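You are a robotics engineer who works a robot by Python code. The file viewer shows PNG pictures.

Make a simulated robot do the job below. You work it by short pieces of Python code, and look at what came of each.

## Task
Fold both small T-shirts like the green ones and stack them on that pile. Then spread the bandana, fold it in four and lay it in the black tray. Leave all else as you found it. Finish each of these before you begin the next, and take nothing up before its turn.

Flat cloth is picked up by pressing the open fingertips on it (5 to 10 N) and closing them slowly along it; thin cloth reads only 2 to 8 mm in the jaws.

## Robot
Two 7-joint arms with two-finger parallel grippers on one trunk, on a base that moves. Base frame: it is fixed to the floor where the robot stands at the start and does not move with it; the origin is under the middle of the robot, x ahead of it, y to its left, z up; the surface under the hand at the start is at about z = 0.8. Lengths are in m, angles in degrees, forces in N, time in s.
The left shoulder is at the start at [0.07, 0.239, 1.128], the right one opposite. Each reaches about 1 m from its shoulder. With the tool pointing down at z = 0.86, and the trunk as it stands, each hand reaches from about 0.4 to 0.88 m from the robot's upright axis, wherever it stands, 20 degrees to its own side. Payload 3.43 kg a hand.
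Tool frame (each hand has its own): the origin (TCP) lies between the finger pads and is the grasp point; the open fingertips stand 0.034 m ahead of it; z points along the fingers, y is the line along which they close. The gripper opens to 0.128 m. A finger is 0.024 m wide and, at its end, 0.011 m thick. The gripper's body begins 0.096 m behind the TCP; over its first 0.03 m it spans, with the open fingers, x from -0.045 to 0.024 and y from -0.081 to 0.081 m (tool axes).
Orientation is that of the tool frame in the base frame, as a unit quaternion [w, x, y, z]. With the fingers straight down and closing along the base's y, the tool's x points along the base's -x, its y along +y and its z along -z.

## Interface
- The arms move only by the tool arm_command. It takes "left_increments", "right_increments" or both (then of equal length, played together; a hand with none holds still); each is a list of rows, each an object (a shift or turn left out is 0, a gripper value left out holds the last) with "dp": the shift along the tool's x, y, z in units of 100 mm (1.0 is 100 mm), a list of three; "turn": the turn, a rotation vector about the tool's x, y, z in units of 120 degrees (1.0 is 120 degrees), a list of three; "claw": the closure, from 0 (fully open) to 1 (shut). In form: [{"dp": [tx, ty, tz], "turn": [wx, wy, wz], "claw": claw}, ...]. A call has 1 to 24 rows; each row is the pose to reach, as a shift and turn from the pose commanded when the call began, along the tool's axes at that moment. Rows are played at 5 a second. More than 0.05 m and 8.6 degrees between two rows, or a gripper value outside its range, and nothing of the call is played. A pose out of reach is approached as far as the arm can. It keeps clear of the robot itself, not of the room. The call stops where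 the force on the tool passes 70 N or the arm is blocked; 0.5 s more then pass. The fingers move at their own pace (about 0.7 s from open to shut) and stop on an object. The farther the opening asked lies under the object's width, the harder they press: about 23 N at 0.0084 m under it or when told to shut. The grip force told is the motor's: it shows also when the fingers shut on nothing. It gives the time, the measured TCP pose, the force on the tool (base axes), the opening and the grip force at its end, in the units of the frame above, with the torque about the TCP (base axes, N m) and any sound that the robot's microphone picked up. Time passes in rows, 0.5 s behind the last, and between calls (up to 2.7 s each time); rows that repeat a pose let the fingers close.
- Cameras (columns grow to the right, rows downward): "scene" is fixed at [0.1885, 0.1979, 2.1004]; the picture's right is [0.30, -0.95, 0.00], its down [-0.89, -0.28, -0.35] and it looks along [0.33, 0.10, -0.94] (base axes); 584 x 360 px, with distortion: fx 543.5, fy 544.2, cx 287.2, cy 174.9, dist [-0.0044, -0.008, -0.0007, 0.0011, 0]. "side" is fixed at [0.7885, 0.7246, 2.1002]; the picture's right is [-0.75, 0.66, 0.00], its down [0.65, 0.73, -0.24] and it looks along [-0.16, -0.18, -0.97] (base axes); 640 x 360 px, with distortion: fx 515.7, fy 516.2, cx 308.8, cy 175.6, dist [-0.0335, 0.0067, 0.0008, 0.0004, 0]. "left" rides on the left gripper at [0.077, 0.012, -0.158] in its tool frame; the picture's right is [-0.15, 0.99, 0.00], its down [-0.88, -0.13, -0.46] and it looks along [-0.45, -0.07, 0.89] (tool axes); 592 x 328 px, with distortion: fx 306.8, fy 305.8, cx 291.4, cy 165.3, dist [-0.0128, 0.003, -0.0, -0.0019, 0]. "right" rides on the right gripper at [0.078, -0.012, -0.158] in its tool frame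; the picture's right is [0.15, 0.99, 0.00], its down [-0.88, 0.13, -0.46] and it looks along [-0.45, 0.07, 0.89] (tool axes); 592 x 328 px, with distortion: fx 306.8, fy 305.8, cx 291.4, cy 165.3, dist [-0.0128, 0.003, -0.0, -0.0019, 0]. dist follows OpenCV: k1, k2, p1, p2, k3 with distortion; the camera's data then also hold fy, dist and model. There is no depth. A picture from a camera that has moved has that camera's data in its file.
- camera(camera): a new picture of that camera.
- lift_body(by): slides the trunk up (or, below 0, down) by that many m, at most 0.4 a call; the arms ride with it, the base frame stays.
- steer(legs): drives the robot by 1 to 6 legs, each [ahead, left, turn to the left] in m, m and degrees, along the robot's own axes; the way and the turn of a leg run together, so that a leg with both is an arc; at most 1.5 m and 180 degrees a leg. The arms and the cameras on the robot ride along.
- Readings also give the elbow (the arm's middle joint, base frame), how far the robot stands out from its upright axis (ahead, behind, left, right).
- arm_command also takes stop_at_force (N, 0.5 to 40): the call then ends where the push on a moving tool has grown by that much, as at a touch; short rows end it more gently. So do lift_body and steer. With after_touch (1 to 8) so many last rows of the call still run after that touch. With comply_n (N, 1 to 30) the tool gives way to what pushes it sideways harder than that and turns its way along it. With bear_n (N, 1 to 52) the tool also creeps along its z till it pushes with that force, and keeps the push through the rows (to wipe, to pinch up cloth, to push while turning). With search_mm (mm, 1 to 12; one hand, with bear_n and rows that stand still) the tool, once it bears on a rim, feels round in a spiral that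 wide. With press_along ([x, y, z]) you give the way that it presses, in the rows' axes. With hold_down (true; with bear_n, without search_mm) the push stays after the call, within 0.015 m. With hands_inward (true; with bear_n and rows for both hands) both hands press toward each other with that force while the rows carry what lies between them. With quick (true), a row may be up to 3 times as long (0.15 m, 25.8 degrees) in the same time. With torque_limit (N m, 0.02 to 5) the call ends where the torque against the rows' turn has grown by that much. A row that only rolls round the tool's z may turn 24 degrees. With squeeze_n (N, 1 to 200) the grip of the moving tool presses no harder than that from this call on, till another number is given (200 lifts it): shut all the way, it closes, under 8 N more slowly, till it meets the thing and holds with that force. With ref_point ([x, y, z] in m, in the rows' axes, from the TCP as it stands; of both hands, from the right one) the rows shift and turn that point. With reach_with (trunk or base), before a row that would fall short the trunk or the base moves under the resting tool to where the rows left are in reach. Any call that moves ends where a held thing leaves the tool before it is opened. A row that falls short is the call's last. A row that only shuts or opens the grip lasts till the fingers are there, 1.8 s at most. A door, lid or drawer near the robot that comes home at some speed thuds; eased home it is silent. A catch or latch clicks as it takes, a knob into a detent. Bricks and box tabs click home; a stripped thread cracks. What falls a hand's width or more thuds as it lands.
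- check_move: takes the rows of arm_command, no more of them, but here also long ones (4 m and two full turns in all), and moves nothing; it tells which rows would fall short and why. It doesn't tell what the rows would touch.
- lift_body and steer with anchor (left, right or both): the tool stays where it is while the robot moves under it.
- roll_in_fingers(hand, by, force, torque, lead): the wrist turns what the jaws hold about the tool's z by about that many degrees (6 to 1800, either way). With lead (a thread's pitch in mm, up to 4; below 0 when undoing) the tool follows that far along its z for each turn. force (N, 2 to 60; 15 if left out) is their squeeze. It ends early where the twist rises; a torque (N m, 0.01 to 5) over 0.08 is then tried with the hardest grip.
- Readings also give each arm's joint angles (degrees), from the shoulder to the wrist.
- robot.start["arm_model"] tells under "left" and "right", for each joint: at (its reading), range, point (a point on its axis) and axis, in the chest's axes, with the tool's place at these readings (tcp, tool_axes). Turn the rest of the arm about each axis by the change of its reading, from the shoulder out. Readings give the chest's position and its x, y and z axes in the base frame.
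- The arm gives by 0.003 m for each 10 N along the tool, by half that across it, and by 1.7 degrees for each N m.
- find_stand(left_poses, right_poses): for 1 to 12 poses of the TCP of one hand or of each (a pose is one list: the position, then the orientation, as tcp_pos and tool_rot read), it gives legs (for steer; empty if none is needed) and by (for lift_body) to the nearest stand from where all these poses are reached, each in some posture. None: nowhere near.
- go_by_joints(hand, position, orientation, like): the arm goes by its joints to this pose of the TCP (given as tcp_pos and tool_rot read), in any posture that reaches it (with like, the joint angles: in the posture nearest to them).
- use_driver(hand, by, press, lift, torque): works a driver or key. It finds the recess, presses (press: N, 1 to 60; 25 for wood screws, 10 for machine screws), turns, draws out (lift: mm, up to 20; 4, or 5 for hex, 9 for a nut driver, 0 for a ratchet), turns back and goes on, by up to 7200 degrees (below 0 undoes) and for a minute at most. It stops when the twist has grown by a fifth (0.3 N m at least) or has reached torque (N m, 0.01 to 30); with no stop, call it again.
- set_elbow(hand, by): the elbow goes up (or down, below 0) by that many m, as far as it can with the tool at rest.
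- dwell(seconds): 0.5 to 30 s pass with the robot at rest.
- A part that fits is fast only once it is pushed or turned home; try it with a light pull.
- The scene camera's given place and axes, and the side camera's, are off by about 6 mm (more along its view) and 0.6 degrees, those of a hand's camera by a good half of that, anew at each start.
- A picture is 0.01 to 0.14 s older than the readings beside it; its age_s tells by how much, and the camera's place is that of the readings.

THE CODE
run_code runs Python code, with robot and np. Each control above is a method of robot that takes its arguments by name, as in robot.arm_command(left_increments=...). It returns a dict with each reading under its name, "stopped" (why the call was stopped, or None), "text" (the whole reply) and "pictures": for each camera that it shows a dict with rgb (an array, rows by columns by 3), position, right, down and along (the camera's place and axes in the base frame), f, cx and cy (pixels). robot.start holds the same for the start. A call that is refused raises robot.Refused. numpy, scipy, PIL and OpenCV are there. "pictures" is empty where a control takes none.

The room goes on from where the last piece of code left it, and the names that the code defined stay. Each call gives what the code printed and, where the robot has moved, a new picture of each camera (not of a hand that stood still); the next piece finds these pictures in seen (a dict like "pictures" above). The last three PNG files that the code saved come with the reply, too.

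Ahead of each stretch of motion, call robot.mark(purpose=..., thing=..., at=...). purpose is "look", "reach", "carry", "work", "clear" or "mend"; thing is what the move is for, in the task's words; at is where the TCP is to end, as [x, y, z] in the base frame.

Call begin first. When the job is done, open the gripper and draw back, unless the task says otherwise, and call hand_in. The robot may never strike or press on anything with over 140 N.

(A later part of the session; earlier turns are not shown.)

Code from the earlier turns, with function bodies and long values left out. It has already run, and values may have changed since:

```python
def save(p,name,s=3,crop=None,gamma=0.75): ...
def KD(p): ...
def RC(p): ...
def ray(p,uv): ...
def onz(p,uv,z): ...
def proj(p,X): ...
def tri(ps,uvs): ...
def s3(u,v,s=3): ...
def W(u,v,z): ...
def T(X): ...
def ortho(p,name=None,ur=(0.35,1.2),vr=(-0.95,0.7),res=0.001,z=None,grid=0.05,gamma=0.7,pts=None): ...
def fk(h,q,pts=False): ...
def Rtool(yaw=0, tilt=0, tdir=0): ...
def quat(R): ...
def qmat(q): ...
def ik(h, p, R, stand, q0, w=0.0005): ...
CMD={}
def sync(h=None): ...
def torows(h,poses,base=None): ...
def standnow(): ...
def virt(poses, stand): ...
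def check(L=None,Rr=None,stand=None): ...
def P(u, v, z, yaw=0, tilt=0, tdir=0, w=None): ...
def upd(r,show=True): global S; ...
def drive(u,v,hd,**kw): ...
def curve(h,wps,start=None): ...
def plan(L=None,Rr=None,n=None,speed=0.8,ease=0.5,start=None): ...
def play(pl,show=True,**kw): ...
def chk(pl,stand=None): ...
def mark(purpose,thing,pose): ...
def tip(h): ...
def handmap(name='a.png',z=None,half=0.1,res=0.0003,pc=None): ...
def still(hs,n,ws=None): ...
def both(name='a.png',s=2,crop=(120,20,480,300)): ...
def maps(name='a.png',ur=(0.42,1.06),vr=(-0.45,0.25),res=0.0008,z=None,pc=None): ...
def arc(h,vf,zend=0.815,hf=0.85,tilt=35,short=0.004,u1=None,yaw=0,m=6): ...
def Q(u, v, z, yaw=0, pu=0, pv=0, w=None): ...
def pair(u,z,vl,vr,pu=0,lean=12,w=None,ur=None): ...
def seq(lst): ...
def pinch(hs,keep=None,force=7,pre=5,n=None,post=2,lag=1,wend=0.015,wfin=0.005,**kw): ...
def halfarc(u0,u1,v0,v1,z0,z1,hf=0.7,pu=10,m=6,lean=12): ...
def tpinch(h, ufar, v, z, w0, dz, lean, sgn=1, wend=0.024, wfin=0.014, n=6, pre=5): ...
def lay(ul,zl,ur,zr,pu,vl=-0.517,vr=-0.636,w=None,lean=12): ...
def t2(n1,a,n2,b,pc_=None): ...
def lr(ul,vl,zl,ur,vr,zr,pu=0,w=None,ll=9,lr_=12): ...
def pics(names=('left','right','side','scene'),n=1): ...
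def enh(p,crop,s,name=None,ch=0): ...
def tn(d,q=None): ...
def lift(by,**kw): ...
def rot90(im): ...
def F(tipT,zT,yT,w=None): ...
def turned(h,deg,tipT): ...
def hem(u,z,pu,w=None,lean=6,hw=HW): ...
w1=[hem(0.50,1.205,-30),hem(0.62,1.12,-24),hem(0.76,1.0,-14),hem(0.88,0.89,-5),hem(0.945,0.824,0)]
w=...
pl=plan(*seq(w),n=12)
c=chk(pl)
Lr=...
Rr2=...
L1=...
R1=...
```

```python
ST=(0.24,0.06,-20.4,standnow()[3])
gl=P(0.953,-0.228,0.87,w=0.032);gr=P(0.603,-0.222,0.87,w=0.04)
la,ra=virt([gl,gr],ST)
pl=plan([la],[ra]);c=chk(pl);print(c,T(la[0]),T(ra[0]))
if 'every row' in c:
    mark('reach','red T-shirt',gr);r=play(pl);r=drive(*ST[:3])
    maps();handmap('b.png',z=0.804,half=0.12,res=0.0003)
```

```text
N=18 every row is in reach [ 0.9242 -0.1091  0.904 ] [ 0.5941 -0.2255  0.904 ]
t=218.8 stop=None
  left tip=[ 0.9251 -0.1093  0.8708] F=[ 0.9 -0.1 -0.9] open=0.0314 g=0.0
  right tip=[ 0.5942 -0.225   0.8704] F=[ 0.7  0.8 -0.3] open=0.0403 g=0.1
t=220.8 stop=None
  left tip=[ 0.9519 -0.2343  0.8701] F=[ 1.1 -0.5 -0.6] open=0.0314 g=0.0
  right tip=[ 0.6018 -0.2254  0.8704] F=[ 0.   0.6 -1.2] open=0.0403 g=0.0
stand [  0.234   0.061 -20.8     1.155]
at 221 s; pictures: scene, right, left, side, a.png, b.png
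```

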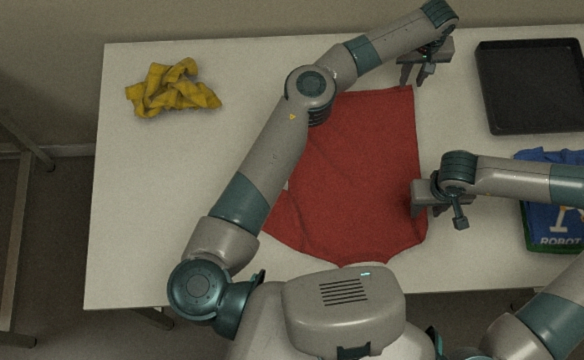

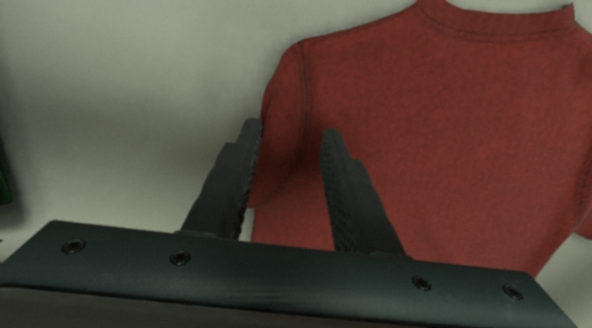

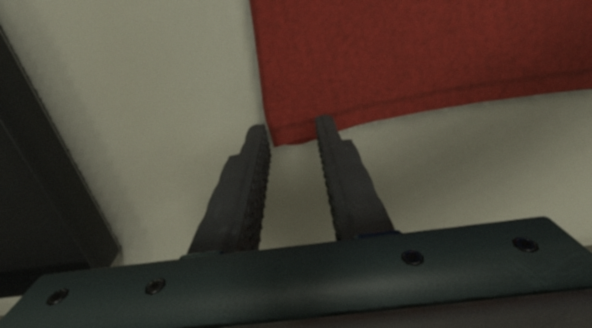

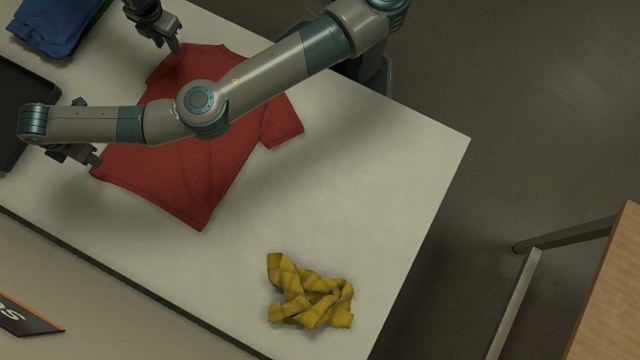

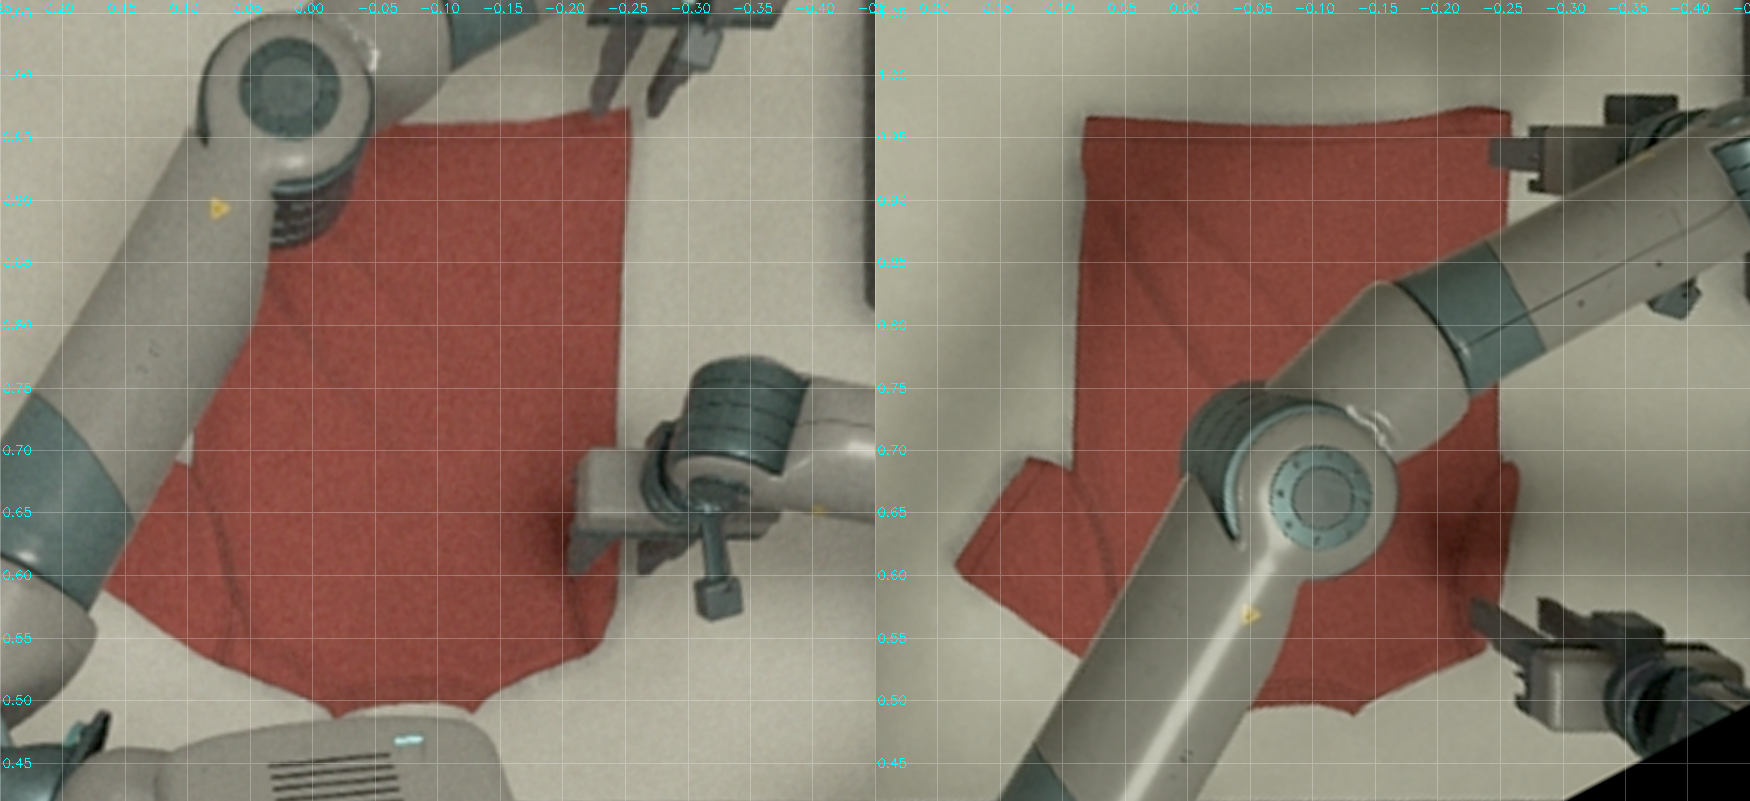

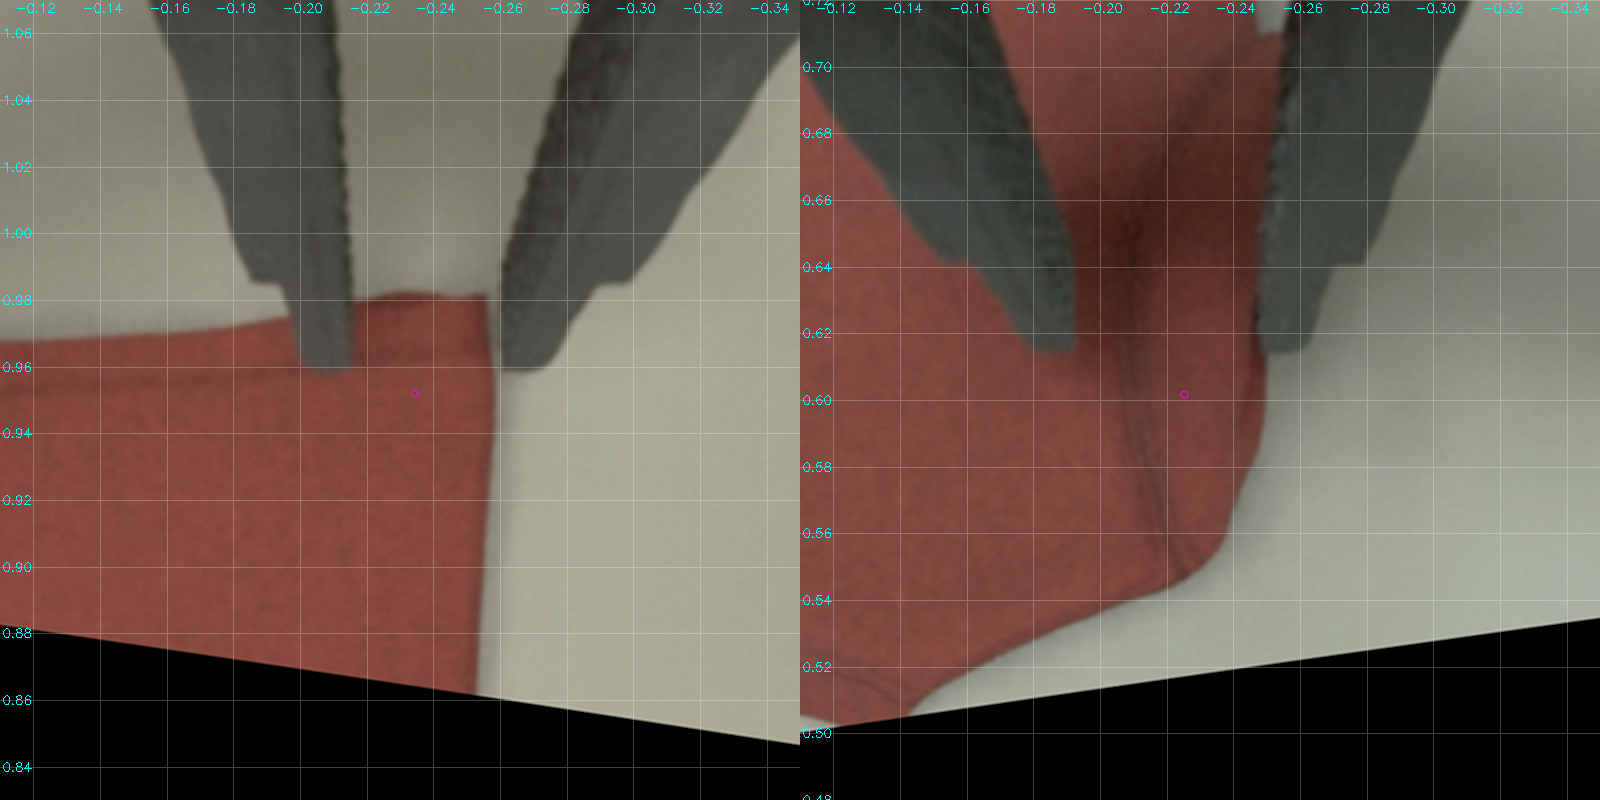

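```python
La=[P(0.957,-0.233,0.811)];Ra=[P(0.605,-0.225,0.813,w=0.036)]
mark('reach','red T-shirt',Ra[-1]);r=play(plan(La,Ra,n=4))
mark('work','red T-shirt',Ra[-1]);r=pinch(['left','right'],keep={'left':(0,1),'right':(0,1)},wend=0.016,wfin=0.006)
both('b.png',crop=(0,0,592,328),s=1.5)
```

```text
t=222.1 stop=None
  left tip=[ 0.9569 -0.2335  0.8118] F=[ 1.4 -0.3  0. ] open=0.0314 g=0.1
  right tip=[ 0.6047 -0.2254  0.8136] F=[ 0.3  0.8 -0.3] open=0.0375 g=0.1
t=229.4 stop=None
  left tip=[ 0.956  -0.2222  0.8019] F=[ 1.6 -1.9  6.6] open=0.0062 g=2.9
  right tip=[ 0.6054 -0.2095  0.8021] F=[ 0.6 -0.6  7.2] open=0.0064 g=3.8
at 229 s; pictures: scene, right, left, side, b.png
```

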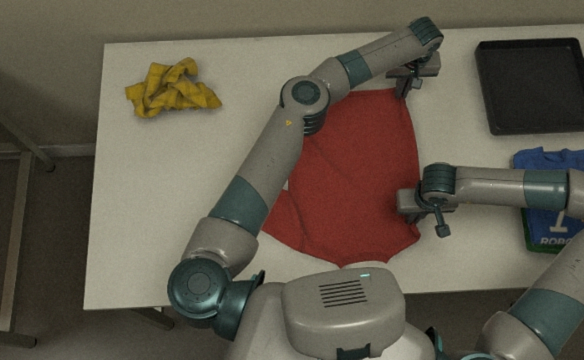

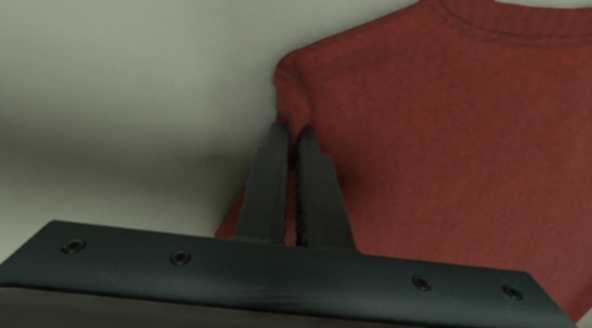

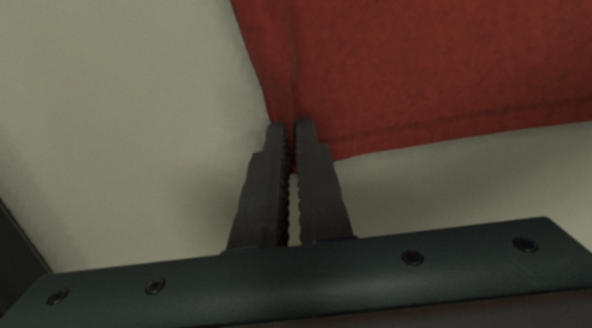

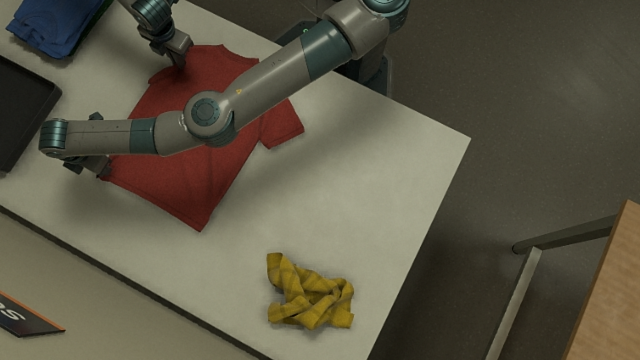

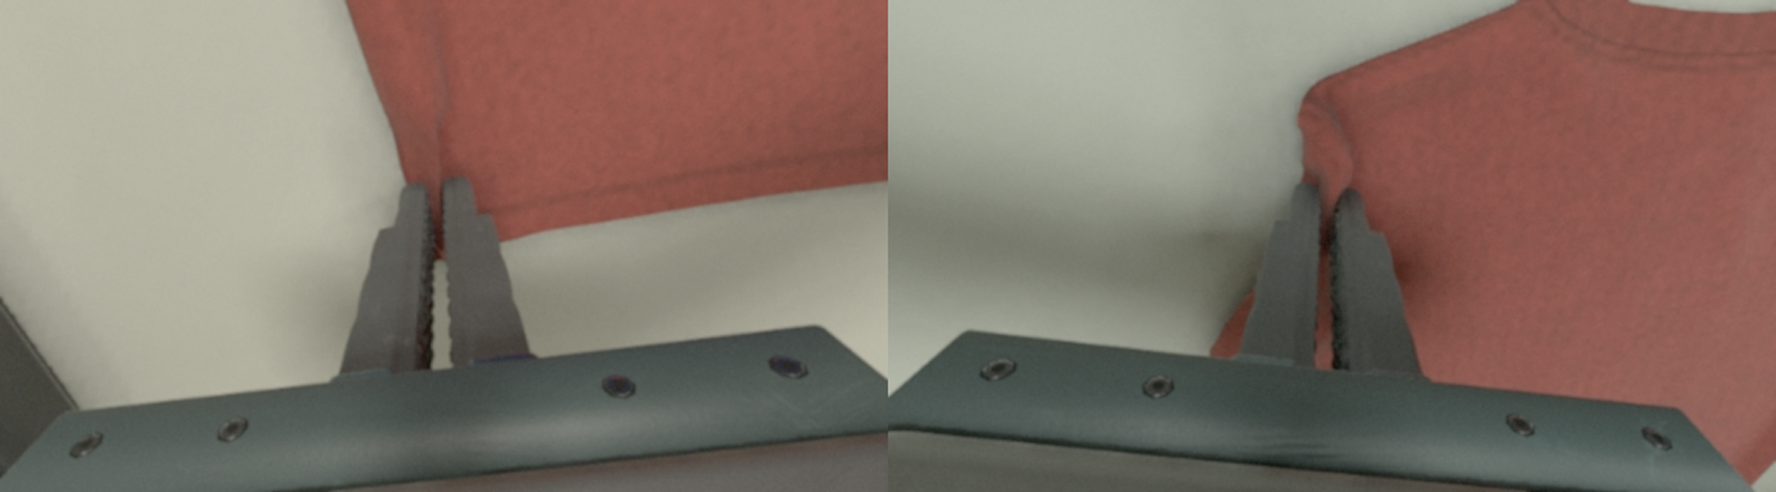

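```python
import inspect
print(tip('left'),tip('right'))
print({h:CMD[h][2] for h in CMD})
maps('m.png',(0.4,1.15),(-0.8,0.6),0.0015,0.803)
```

```text
[ 0.956  -0.2222  0.8019] [ 0.6054 -0.2095  0.8021]
{'left': 0.0, 'right': 0.0}
at 229 s; pictures: m.png
```

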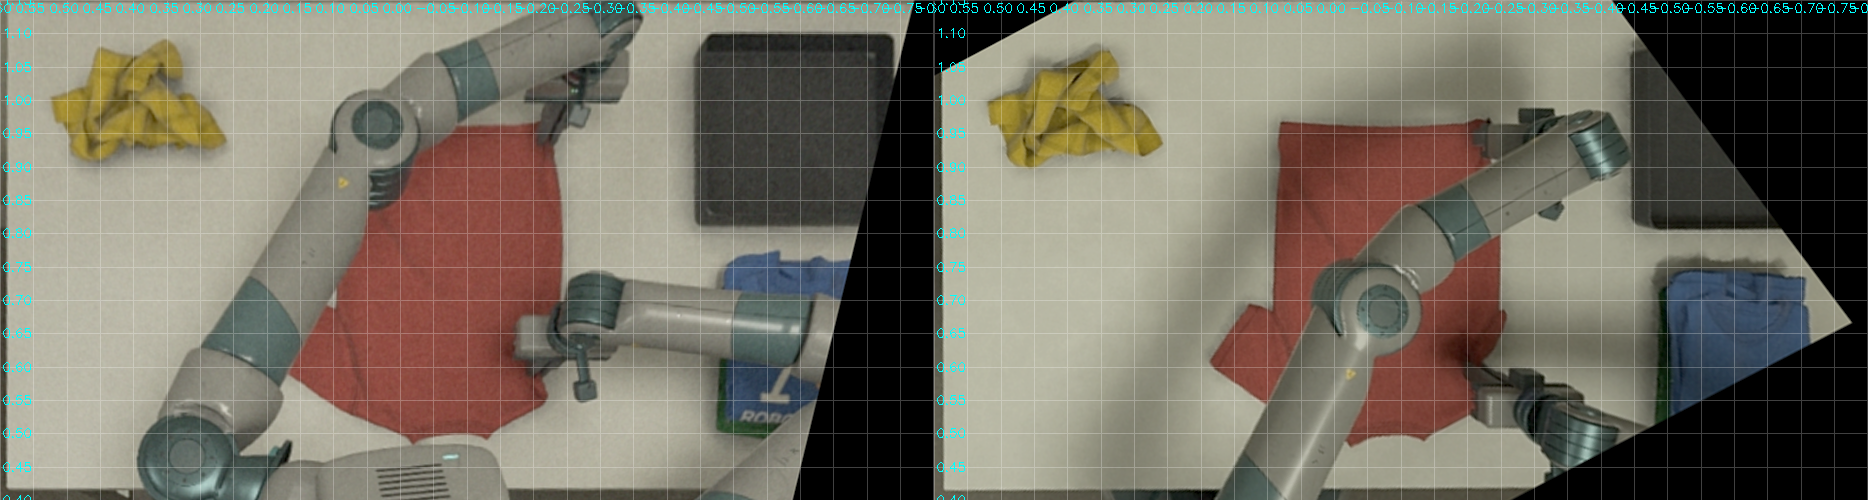

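```python
both('b.png',s=2,crop=(100,0,500,328))
tl=tip('left');tr=tip('right')
L=[P(tl[0],v,z,0,t,-90) for v,z,t in [(-0.218,0.816,3),(-0.205,0.829,8),(-0.187,0.838,12),(-0.169,0.838,17),(-0.157,0.831,21),(-0.152,0.822,25)]]
R=[P(tr[0],v,z,0,t,-90) for v,z,t in [(-0.205,0.818,3),(-0.193,0.836,8),(-0.175,0.852,12),(-0.156,0.855,17),(-0.143,0.845,21),(-0.140,0.828,25)]]
for a in arc('left',-0.187,short=0,zend=0.822,tilt=25): print(np.round(T(a[0]+0.034*a[1][:,2]),3),np.round(T(a[1][:,2]),2))
print(np.round(T(L[-1][1][:,2]),2))
pl=plan(L,R,n=10);print(chk(pl))
```

```text
[ 0.956 -0.217  0.82 ] [ 0.   -0.07 -1.  ]
[ 0.956 -0.205  0.835] [ 0.   -0.14 -0.99]
[ 0.956 -0.187  0.842] [ 0.   -0.22 -0.98]
[ 0.956 -0.169  0.841] [ 0.   -0.29 -0.96]
[ 0.956 -0.157  0.834] [ 0.   -0.36 -0.93]
[ 0.956 -0.152  0.822] [ 0.   -0.42 -0.91]
[ 0.   -0.42 -0.91]
N=10 every row is in reach
at 229 s; pictures: scene, side, b.png
```

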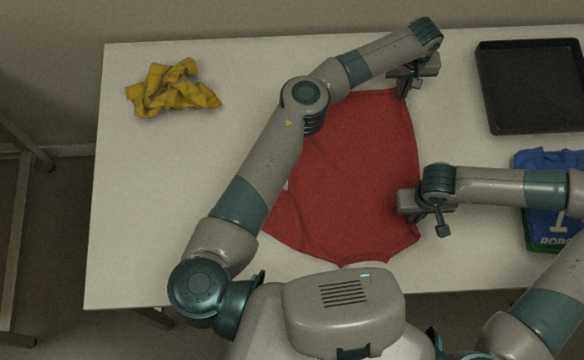

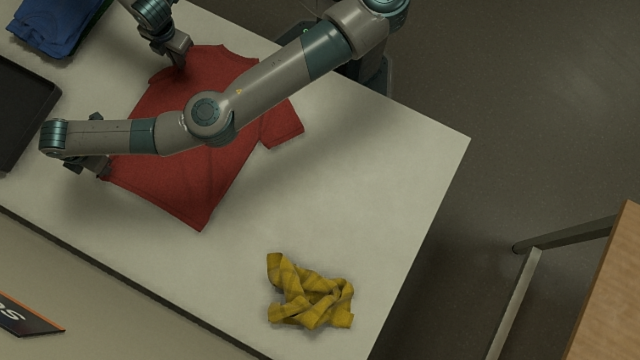

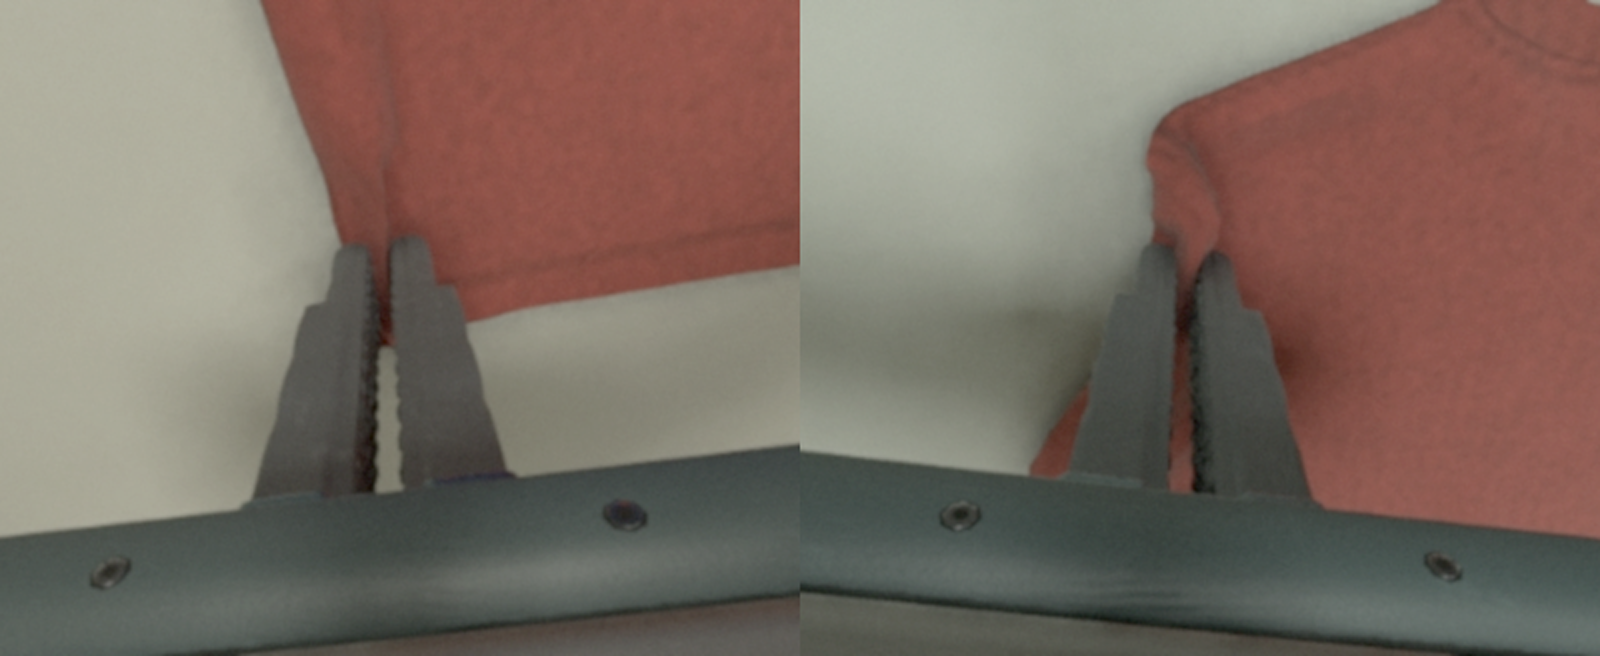

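```python
L=arc('left',-0.187,short=0,zend=0.822,tilt=25)
pl=plan(L,R,n=10)
mark('work','red T-shirt: fold the right side in',R[-1])
r=play(pl)
both('b.png',s=2,crop=(60,0,540,328))
maps('m.png',(0.42,1.06),(-0.40,0.25),0.0008,0.806)
```

```text
t=232.9 stop=None
  left tip=[ 0.9572 -0.1505  0.8185] F=[ 1.3 -0.9 -0.7] open=0.0034 g=22.9
  right tip=[ 0.6044 -0.1404  0.8253] F=[-0.6  0.2 -0.1] open=0.0062 g=3.0
at 233 s; pictures: scene, right, left, side, b.png, m.png
```

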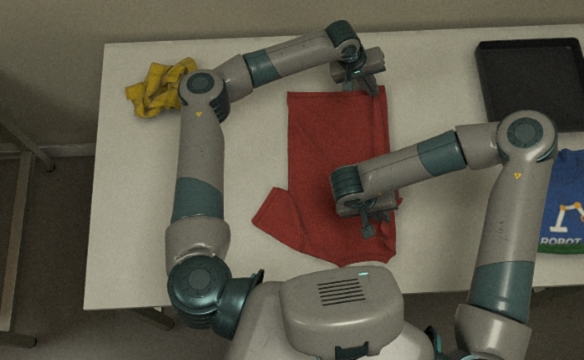

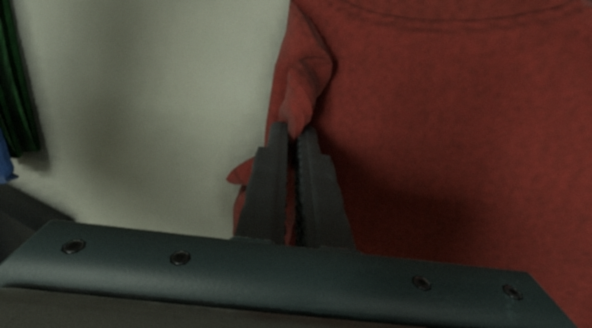

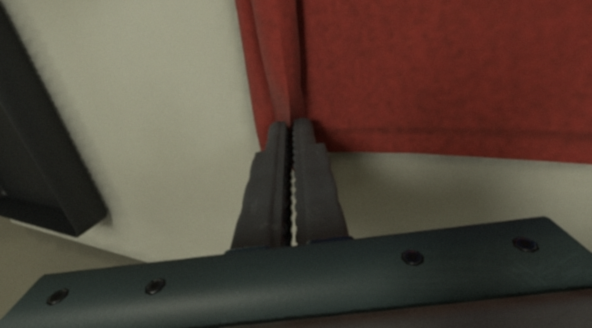

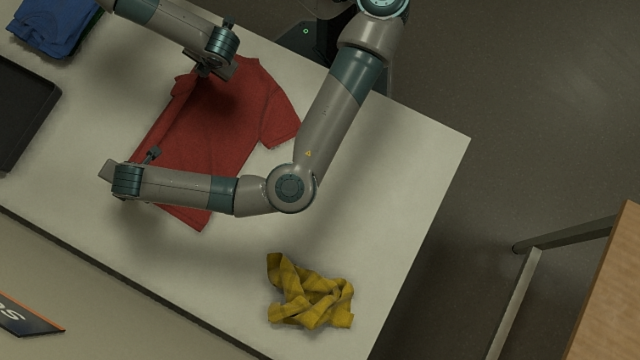

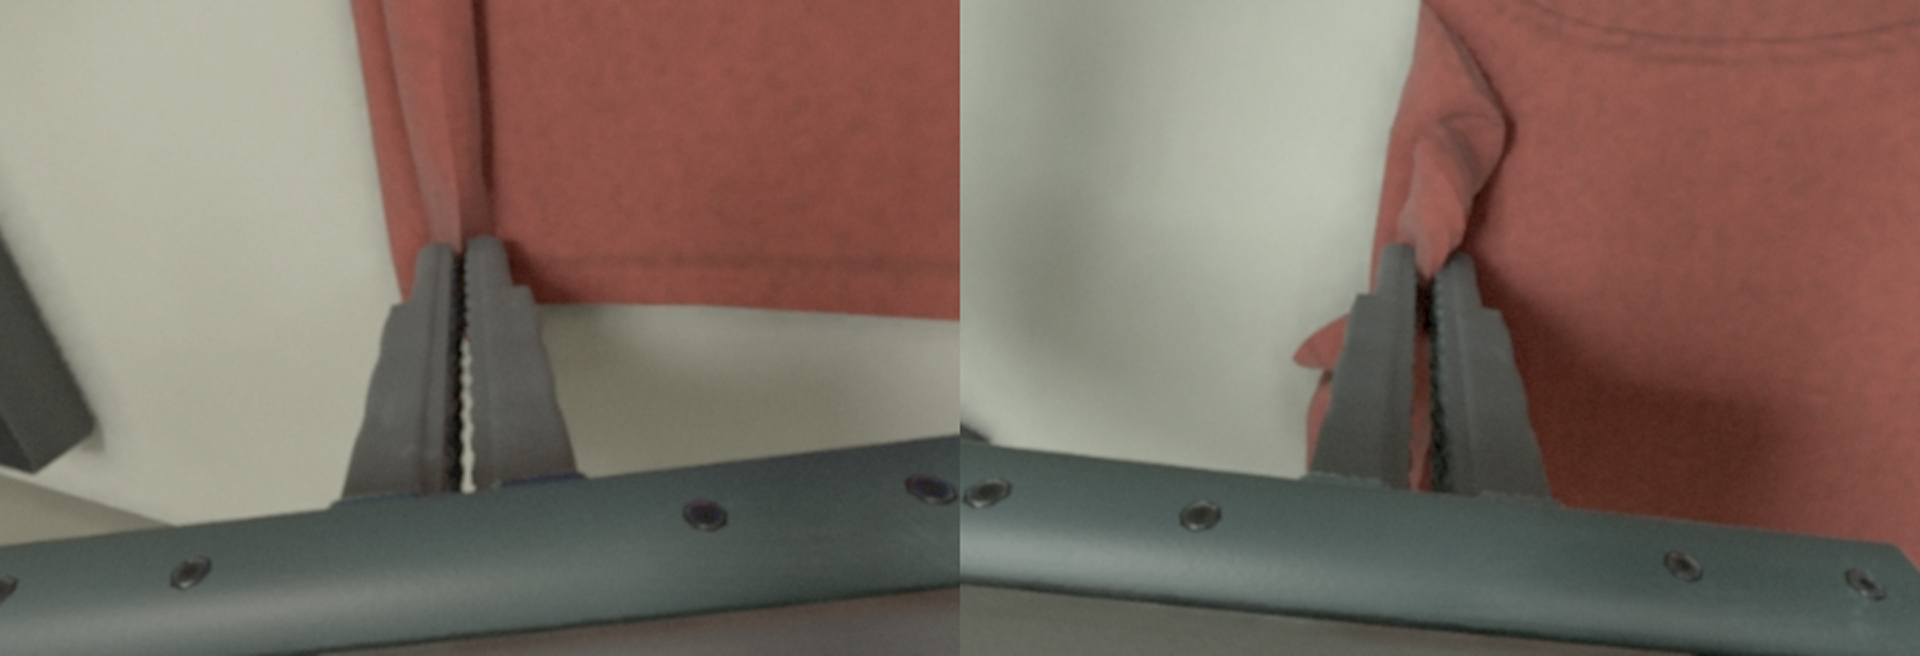

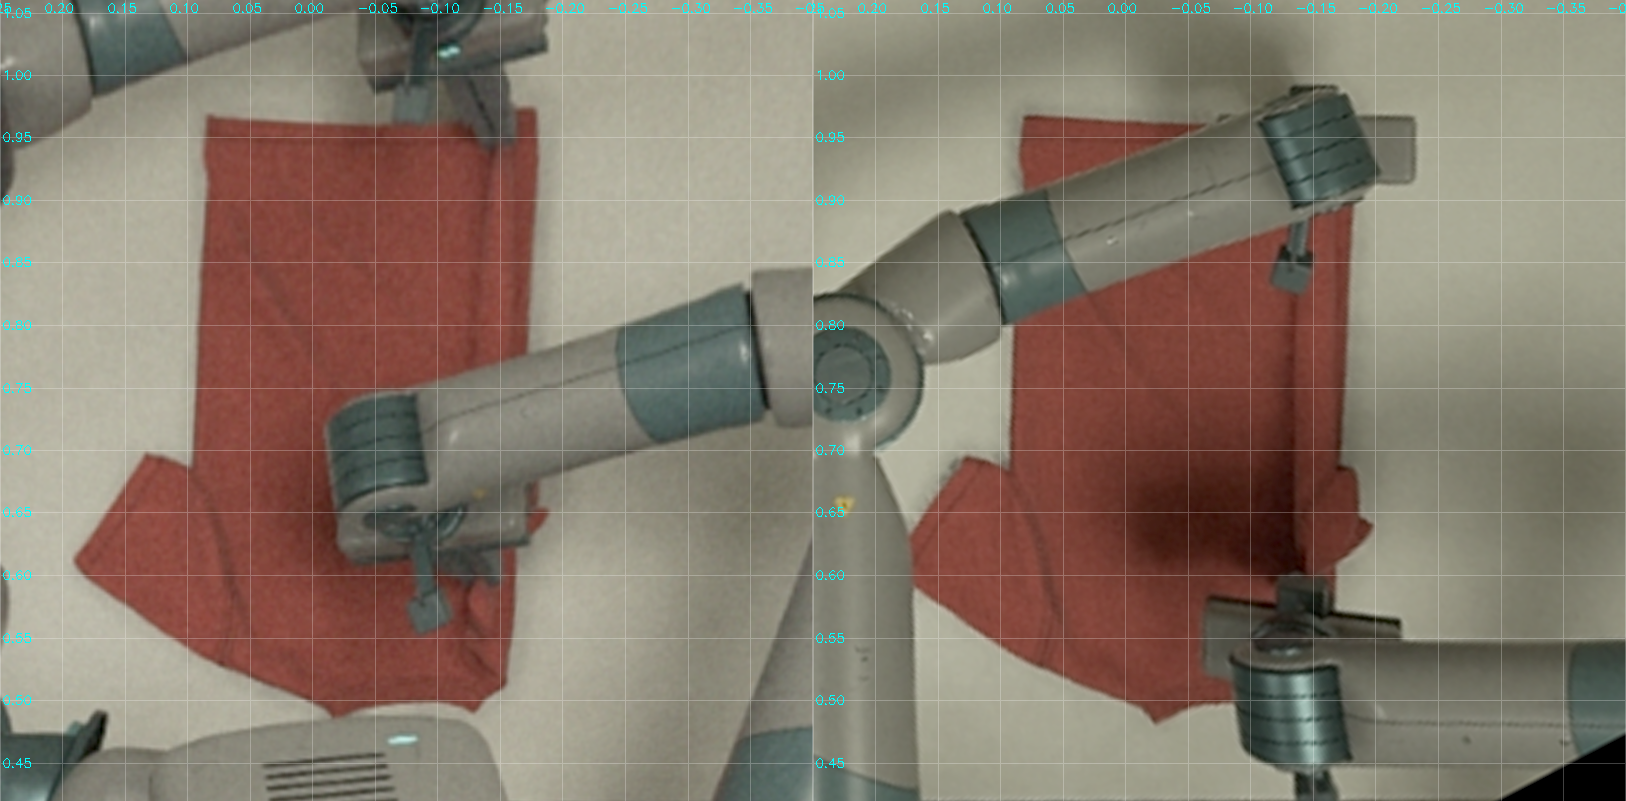

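```python
sync()
def rel(h,v0,u,z,sg,d=0.06,w=0.028,zup=0.875):
    # sg=+1: sweep toward +v
    return [P(u,v0+sg*0.003,z,0,8,-90*sg,w*0.8),P(u,v0+sg*0.015,z,0,6,90*sg,w),P(u,v0+sg*0.035,z-0.001,0,14,90*sg,w),P(u,v0+sg*d,z,0,14,90*sg,w),P(u,v0+sg*(d+0.02),z+0.02,0,8,90*sg,w),P(u,v0+sg*(d+0.025),zup,0,0,90*sg,w)]
L=rel('left',-0.151,0.956,0.824,1)
R=rel('right',-0.141,0.605,0.829,1)
pl=plan(L,R,speed=0.7);print(chk(pl))
mark('clear','red T-shirt: let go of the right flap',R[-1])
r=play(pl)
both('b.png',s=2,crop=(60,0,540,328))
maps('m.png',(0.42,1.06),(-0.40,0.25),0.0008,0.806)
```

```text
N=11 every row is in reach
t=235.7 stop=None
  left tip=[ 0.9563 -0.0661  0.8747] F=[ 1.2 -0.5 -0.7] open=0.0291 g=0.0
  right tip=[ 0.6053 -0.0557  0.8741] F=[ 0.1  0.6 -0.4] open=0.0286 g=0.0
at 236 s; pictures: scene, right, left, side, b.png, m.png
```

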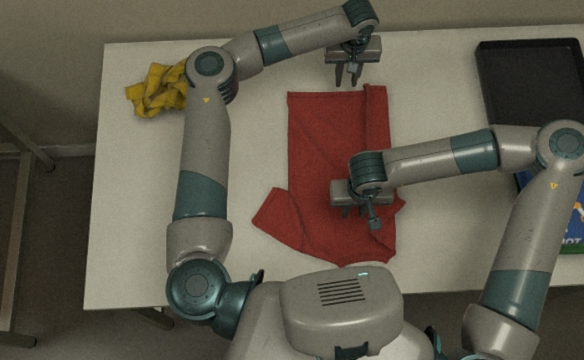

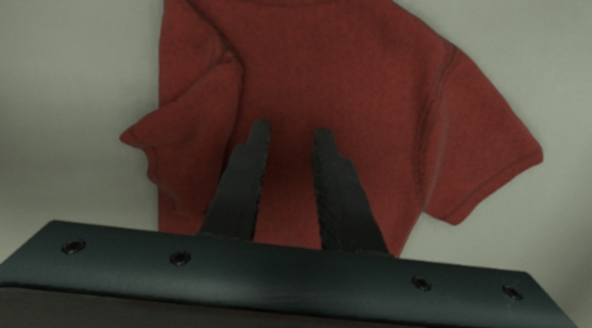

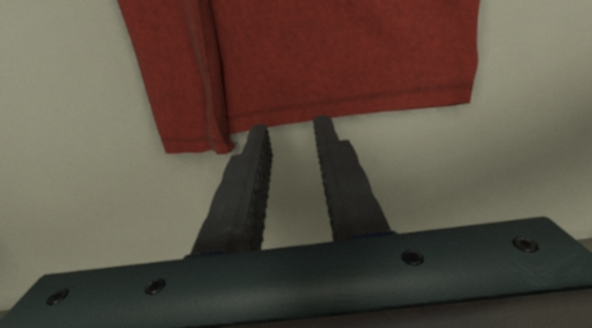

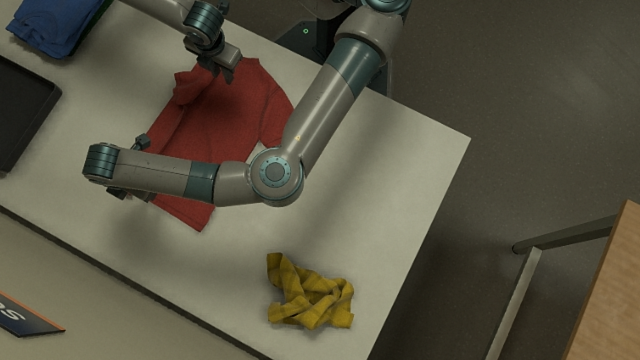

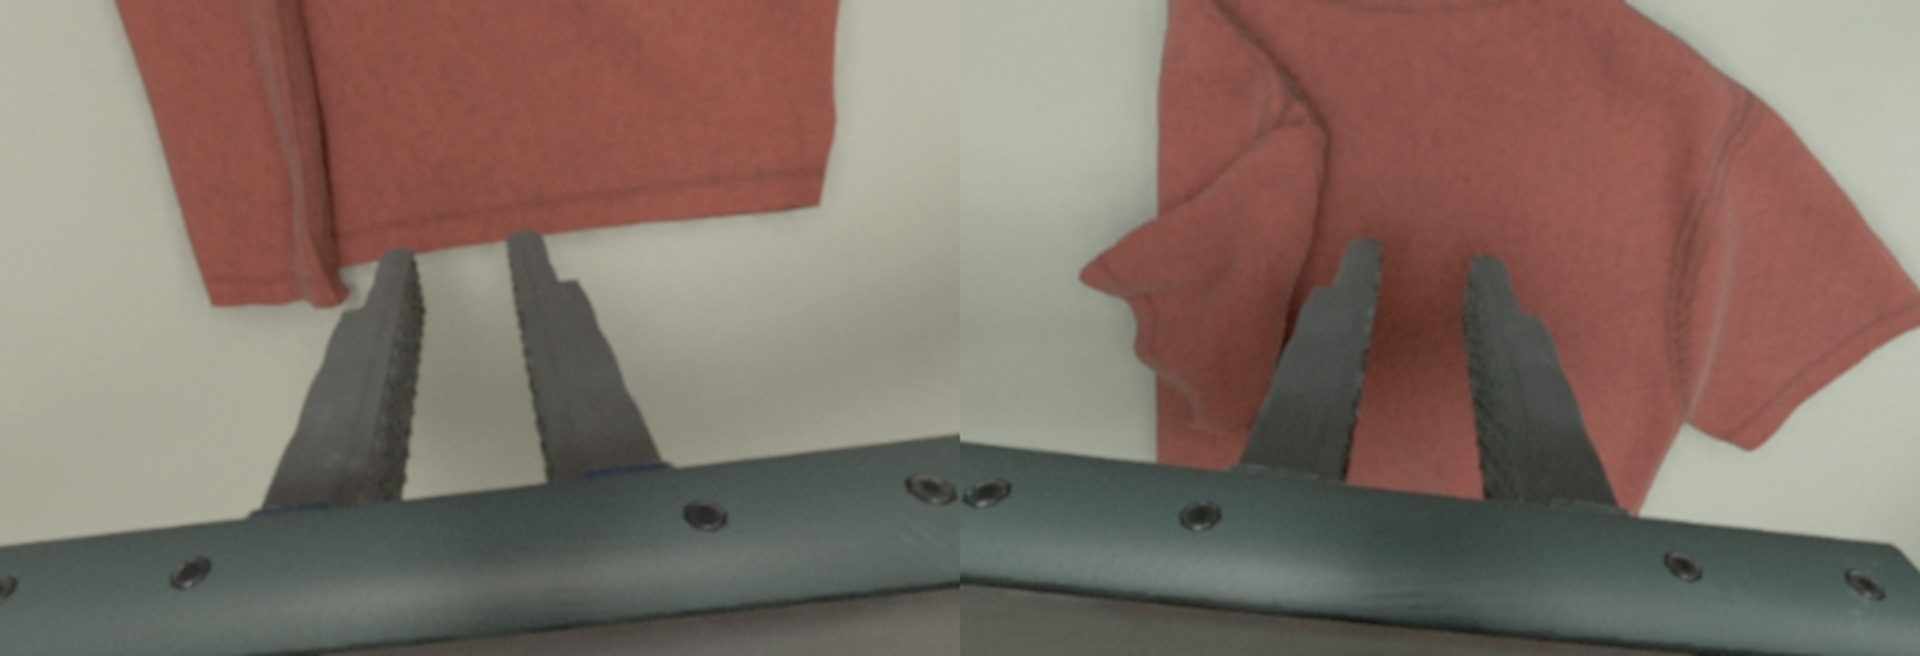

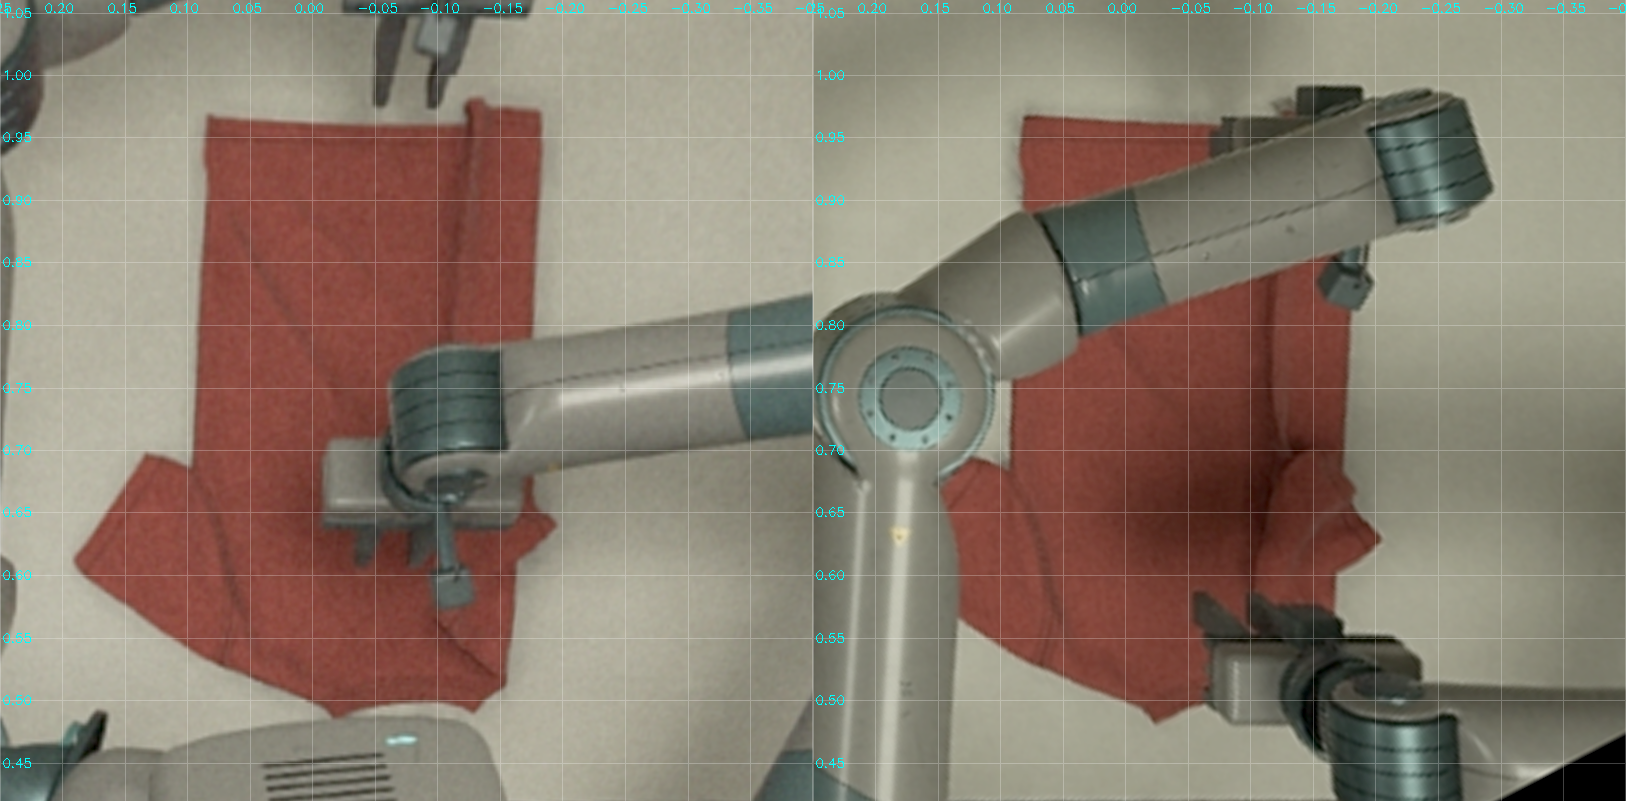

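```python
pc=pics(('scene','side','right','left'),6)
enh(pc['right'],(90,0,290,240),5,'a.png')
enh(pc['side'],(150,30,240,130),10,'b.png')
handmap('c.png',0.806,0.16,0.0004)
```

```text
at 236 s; pictures: a.png, b.png, c.png
```

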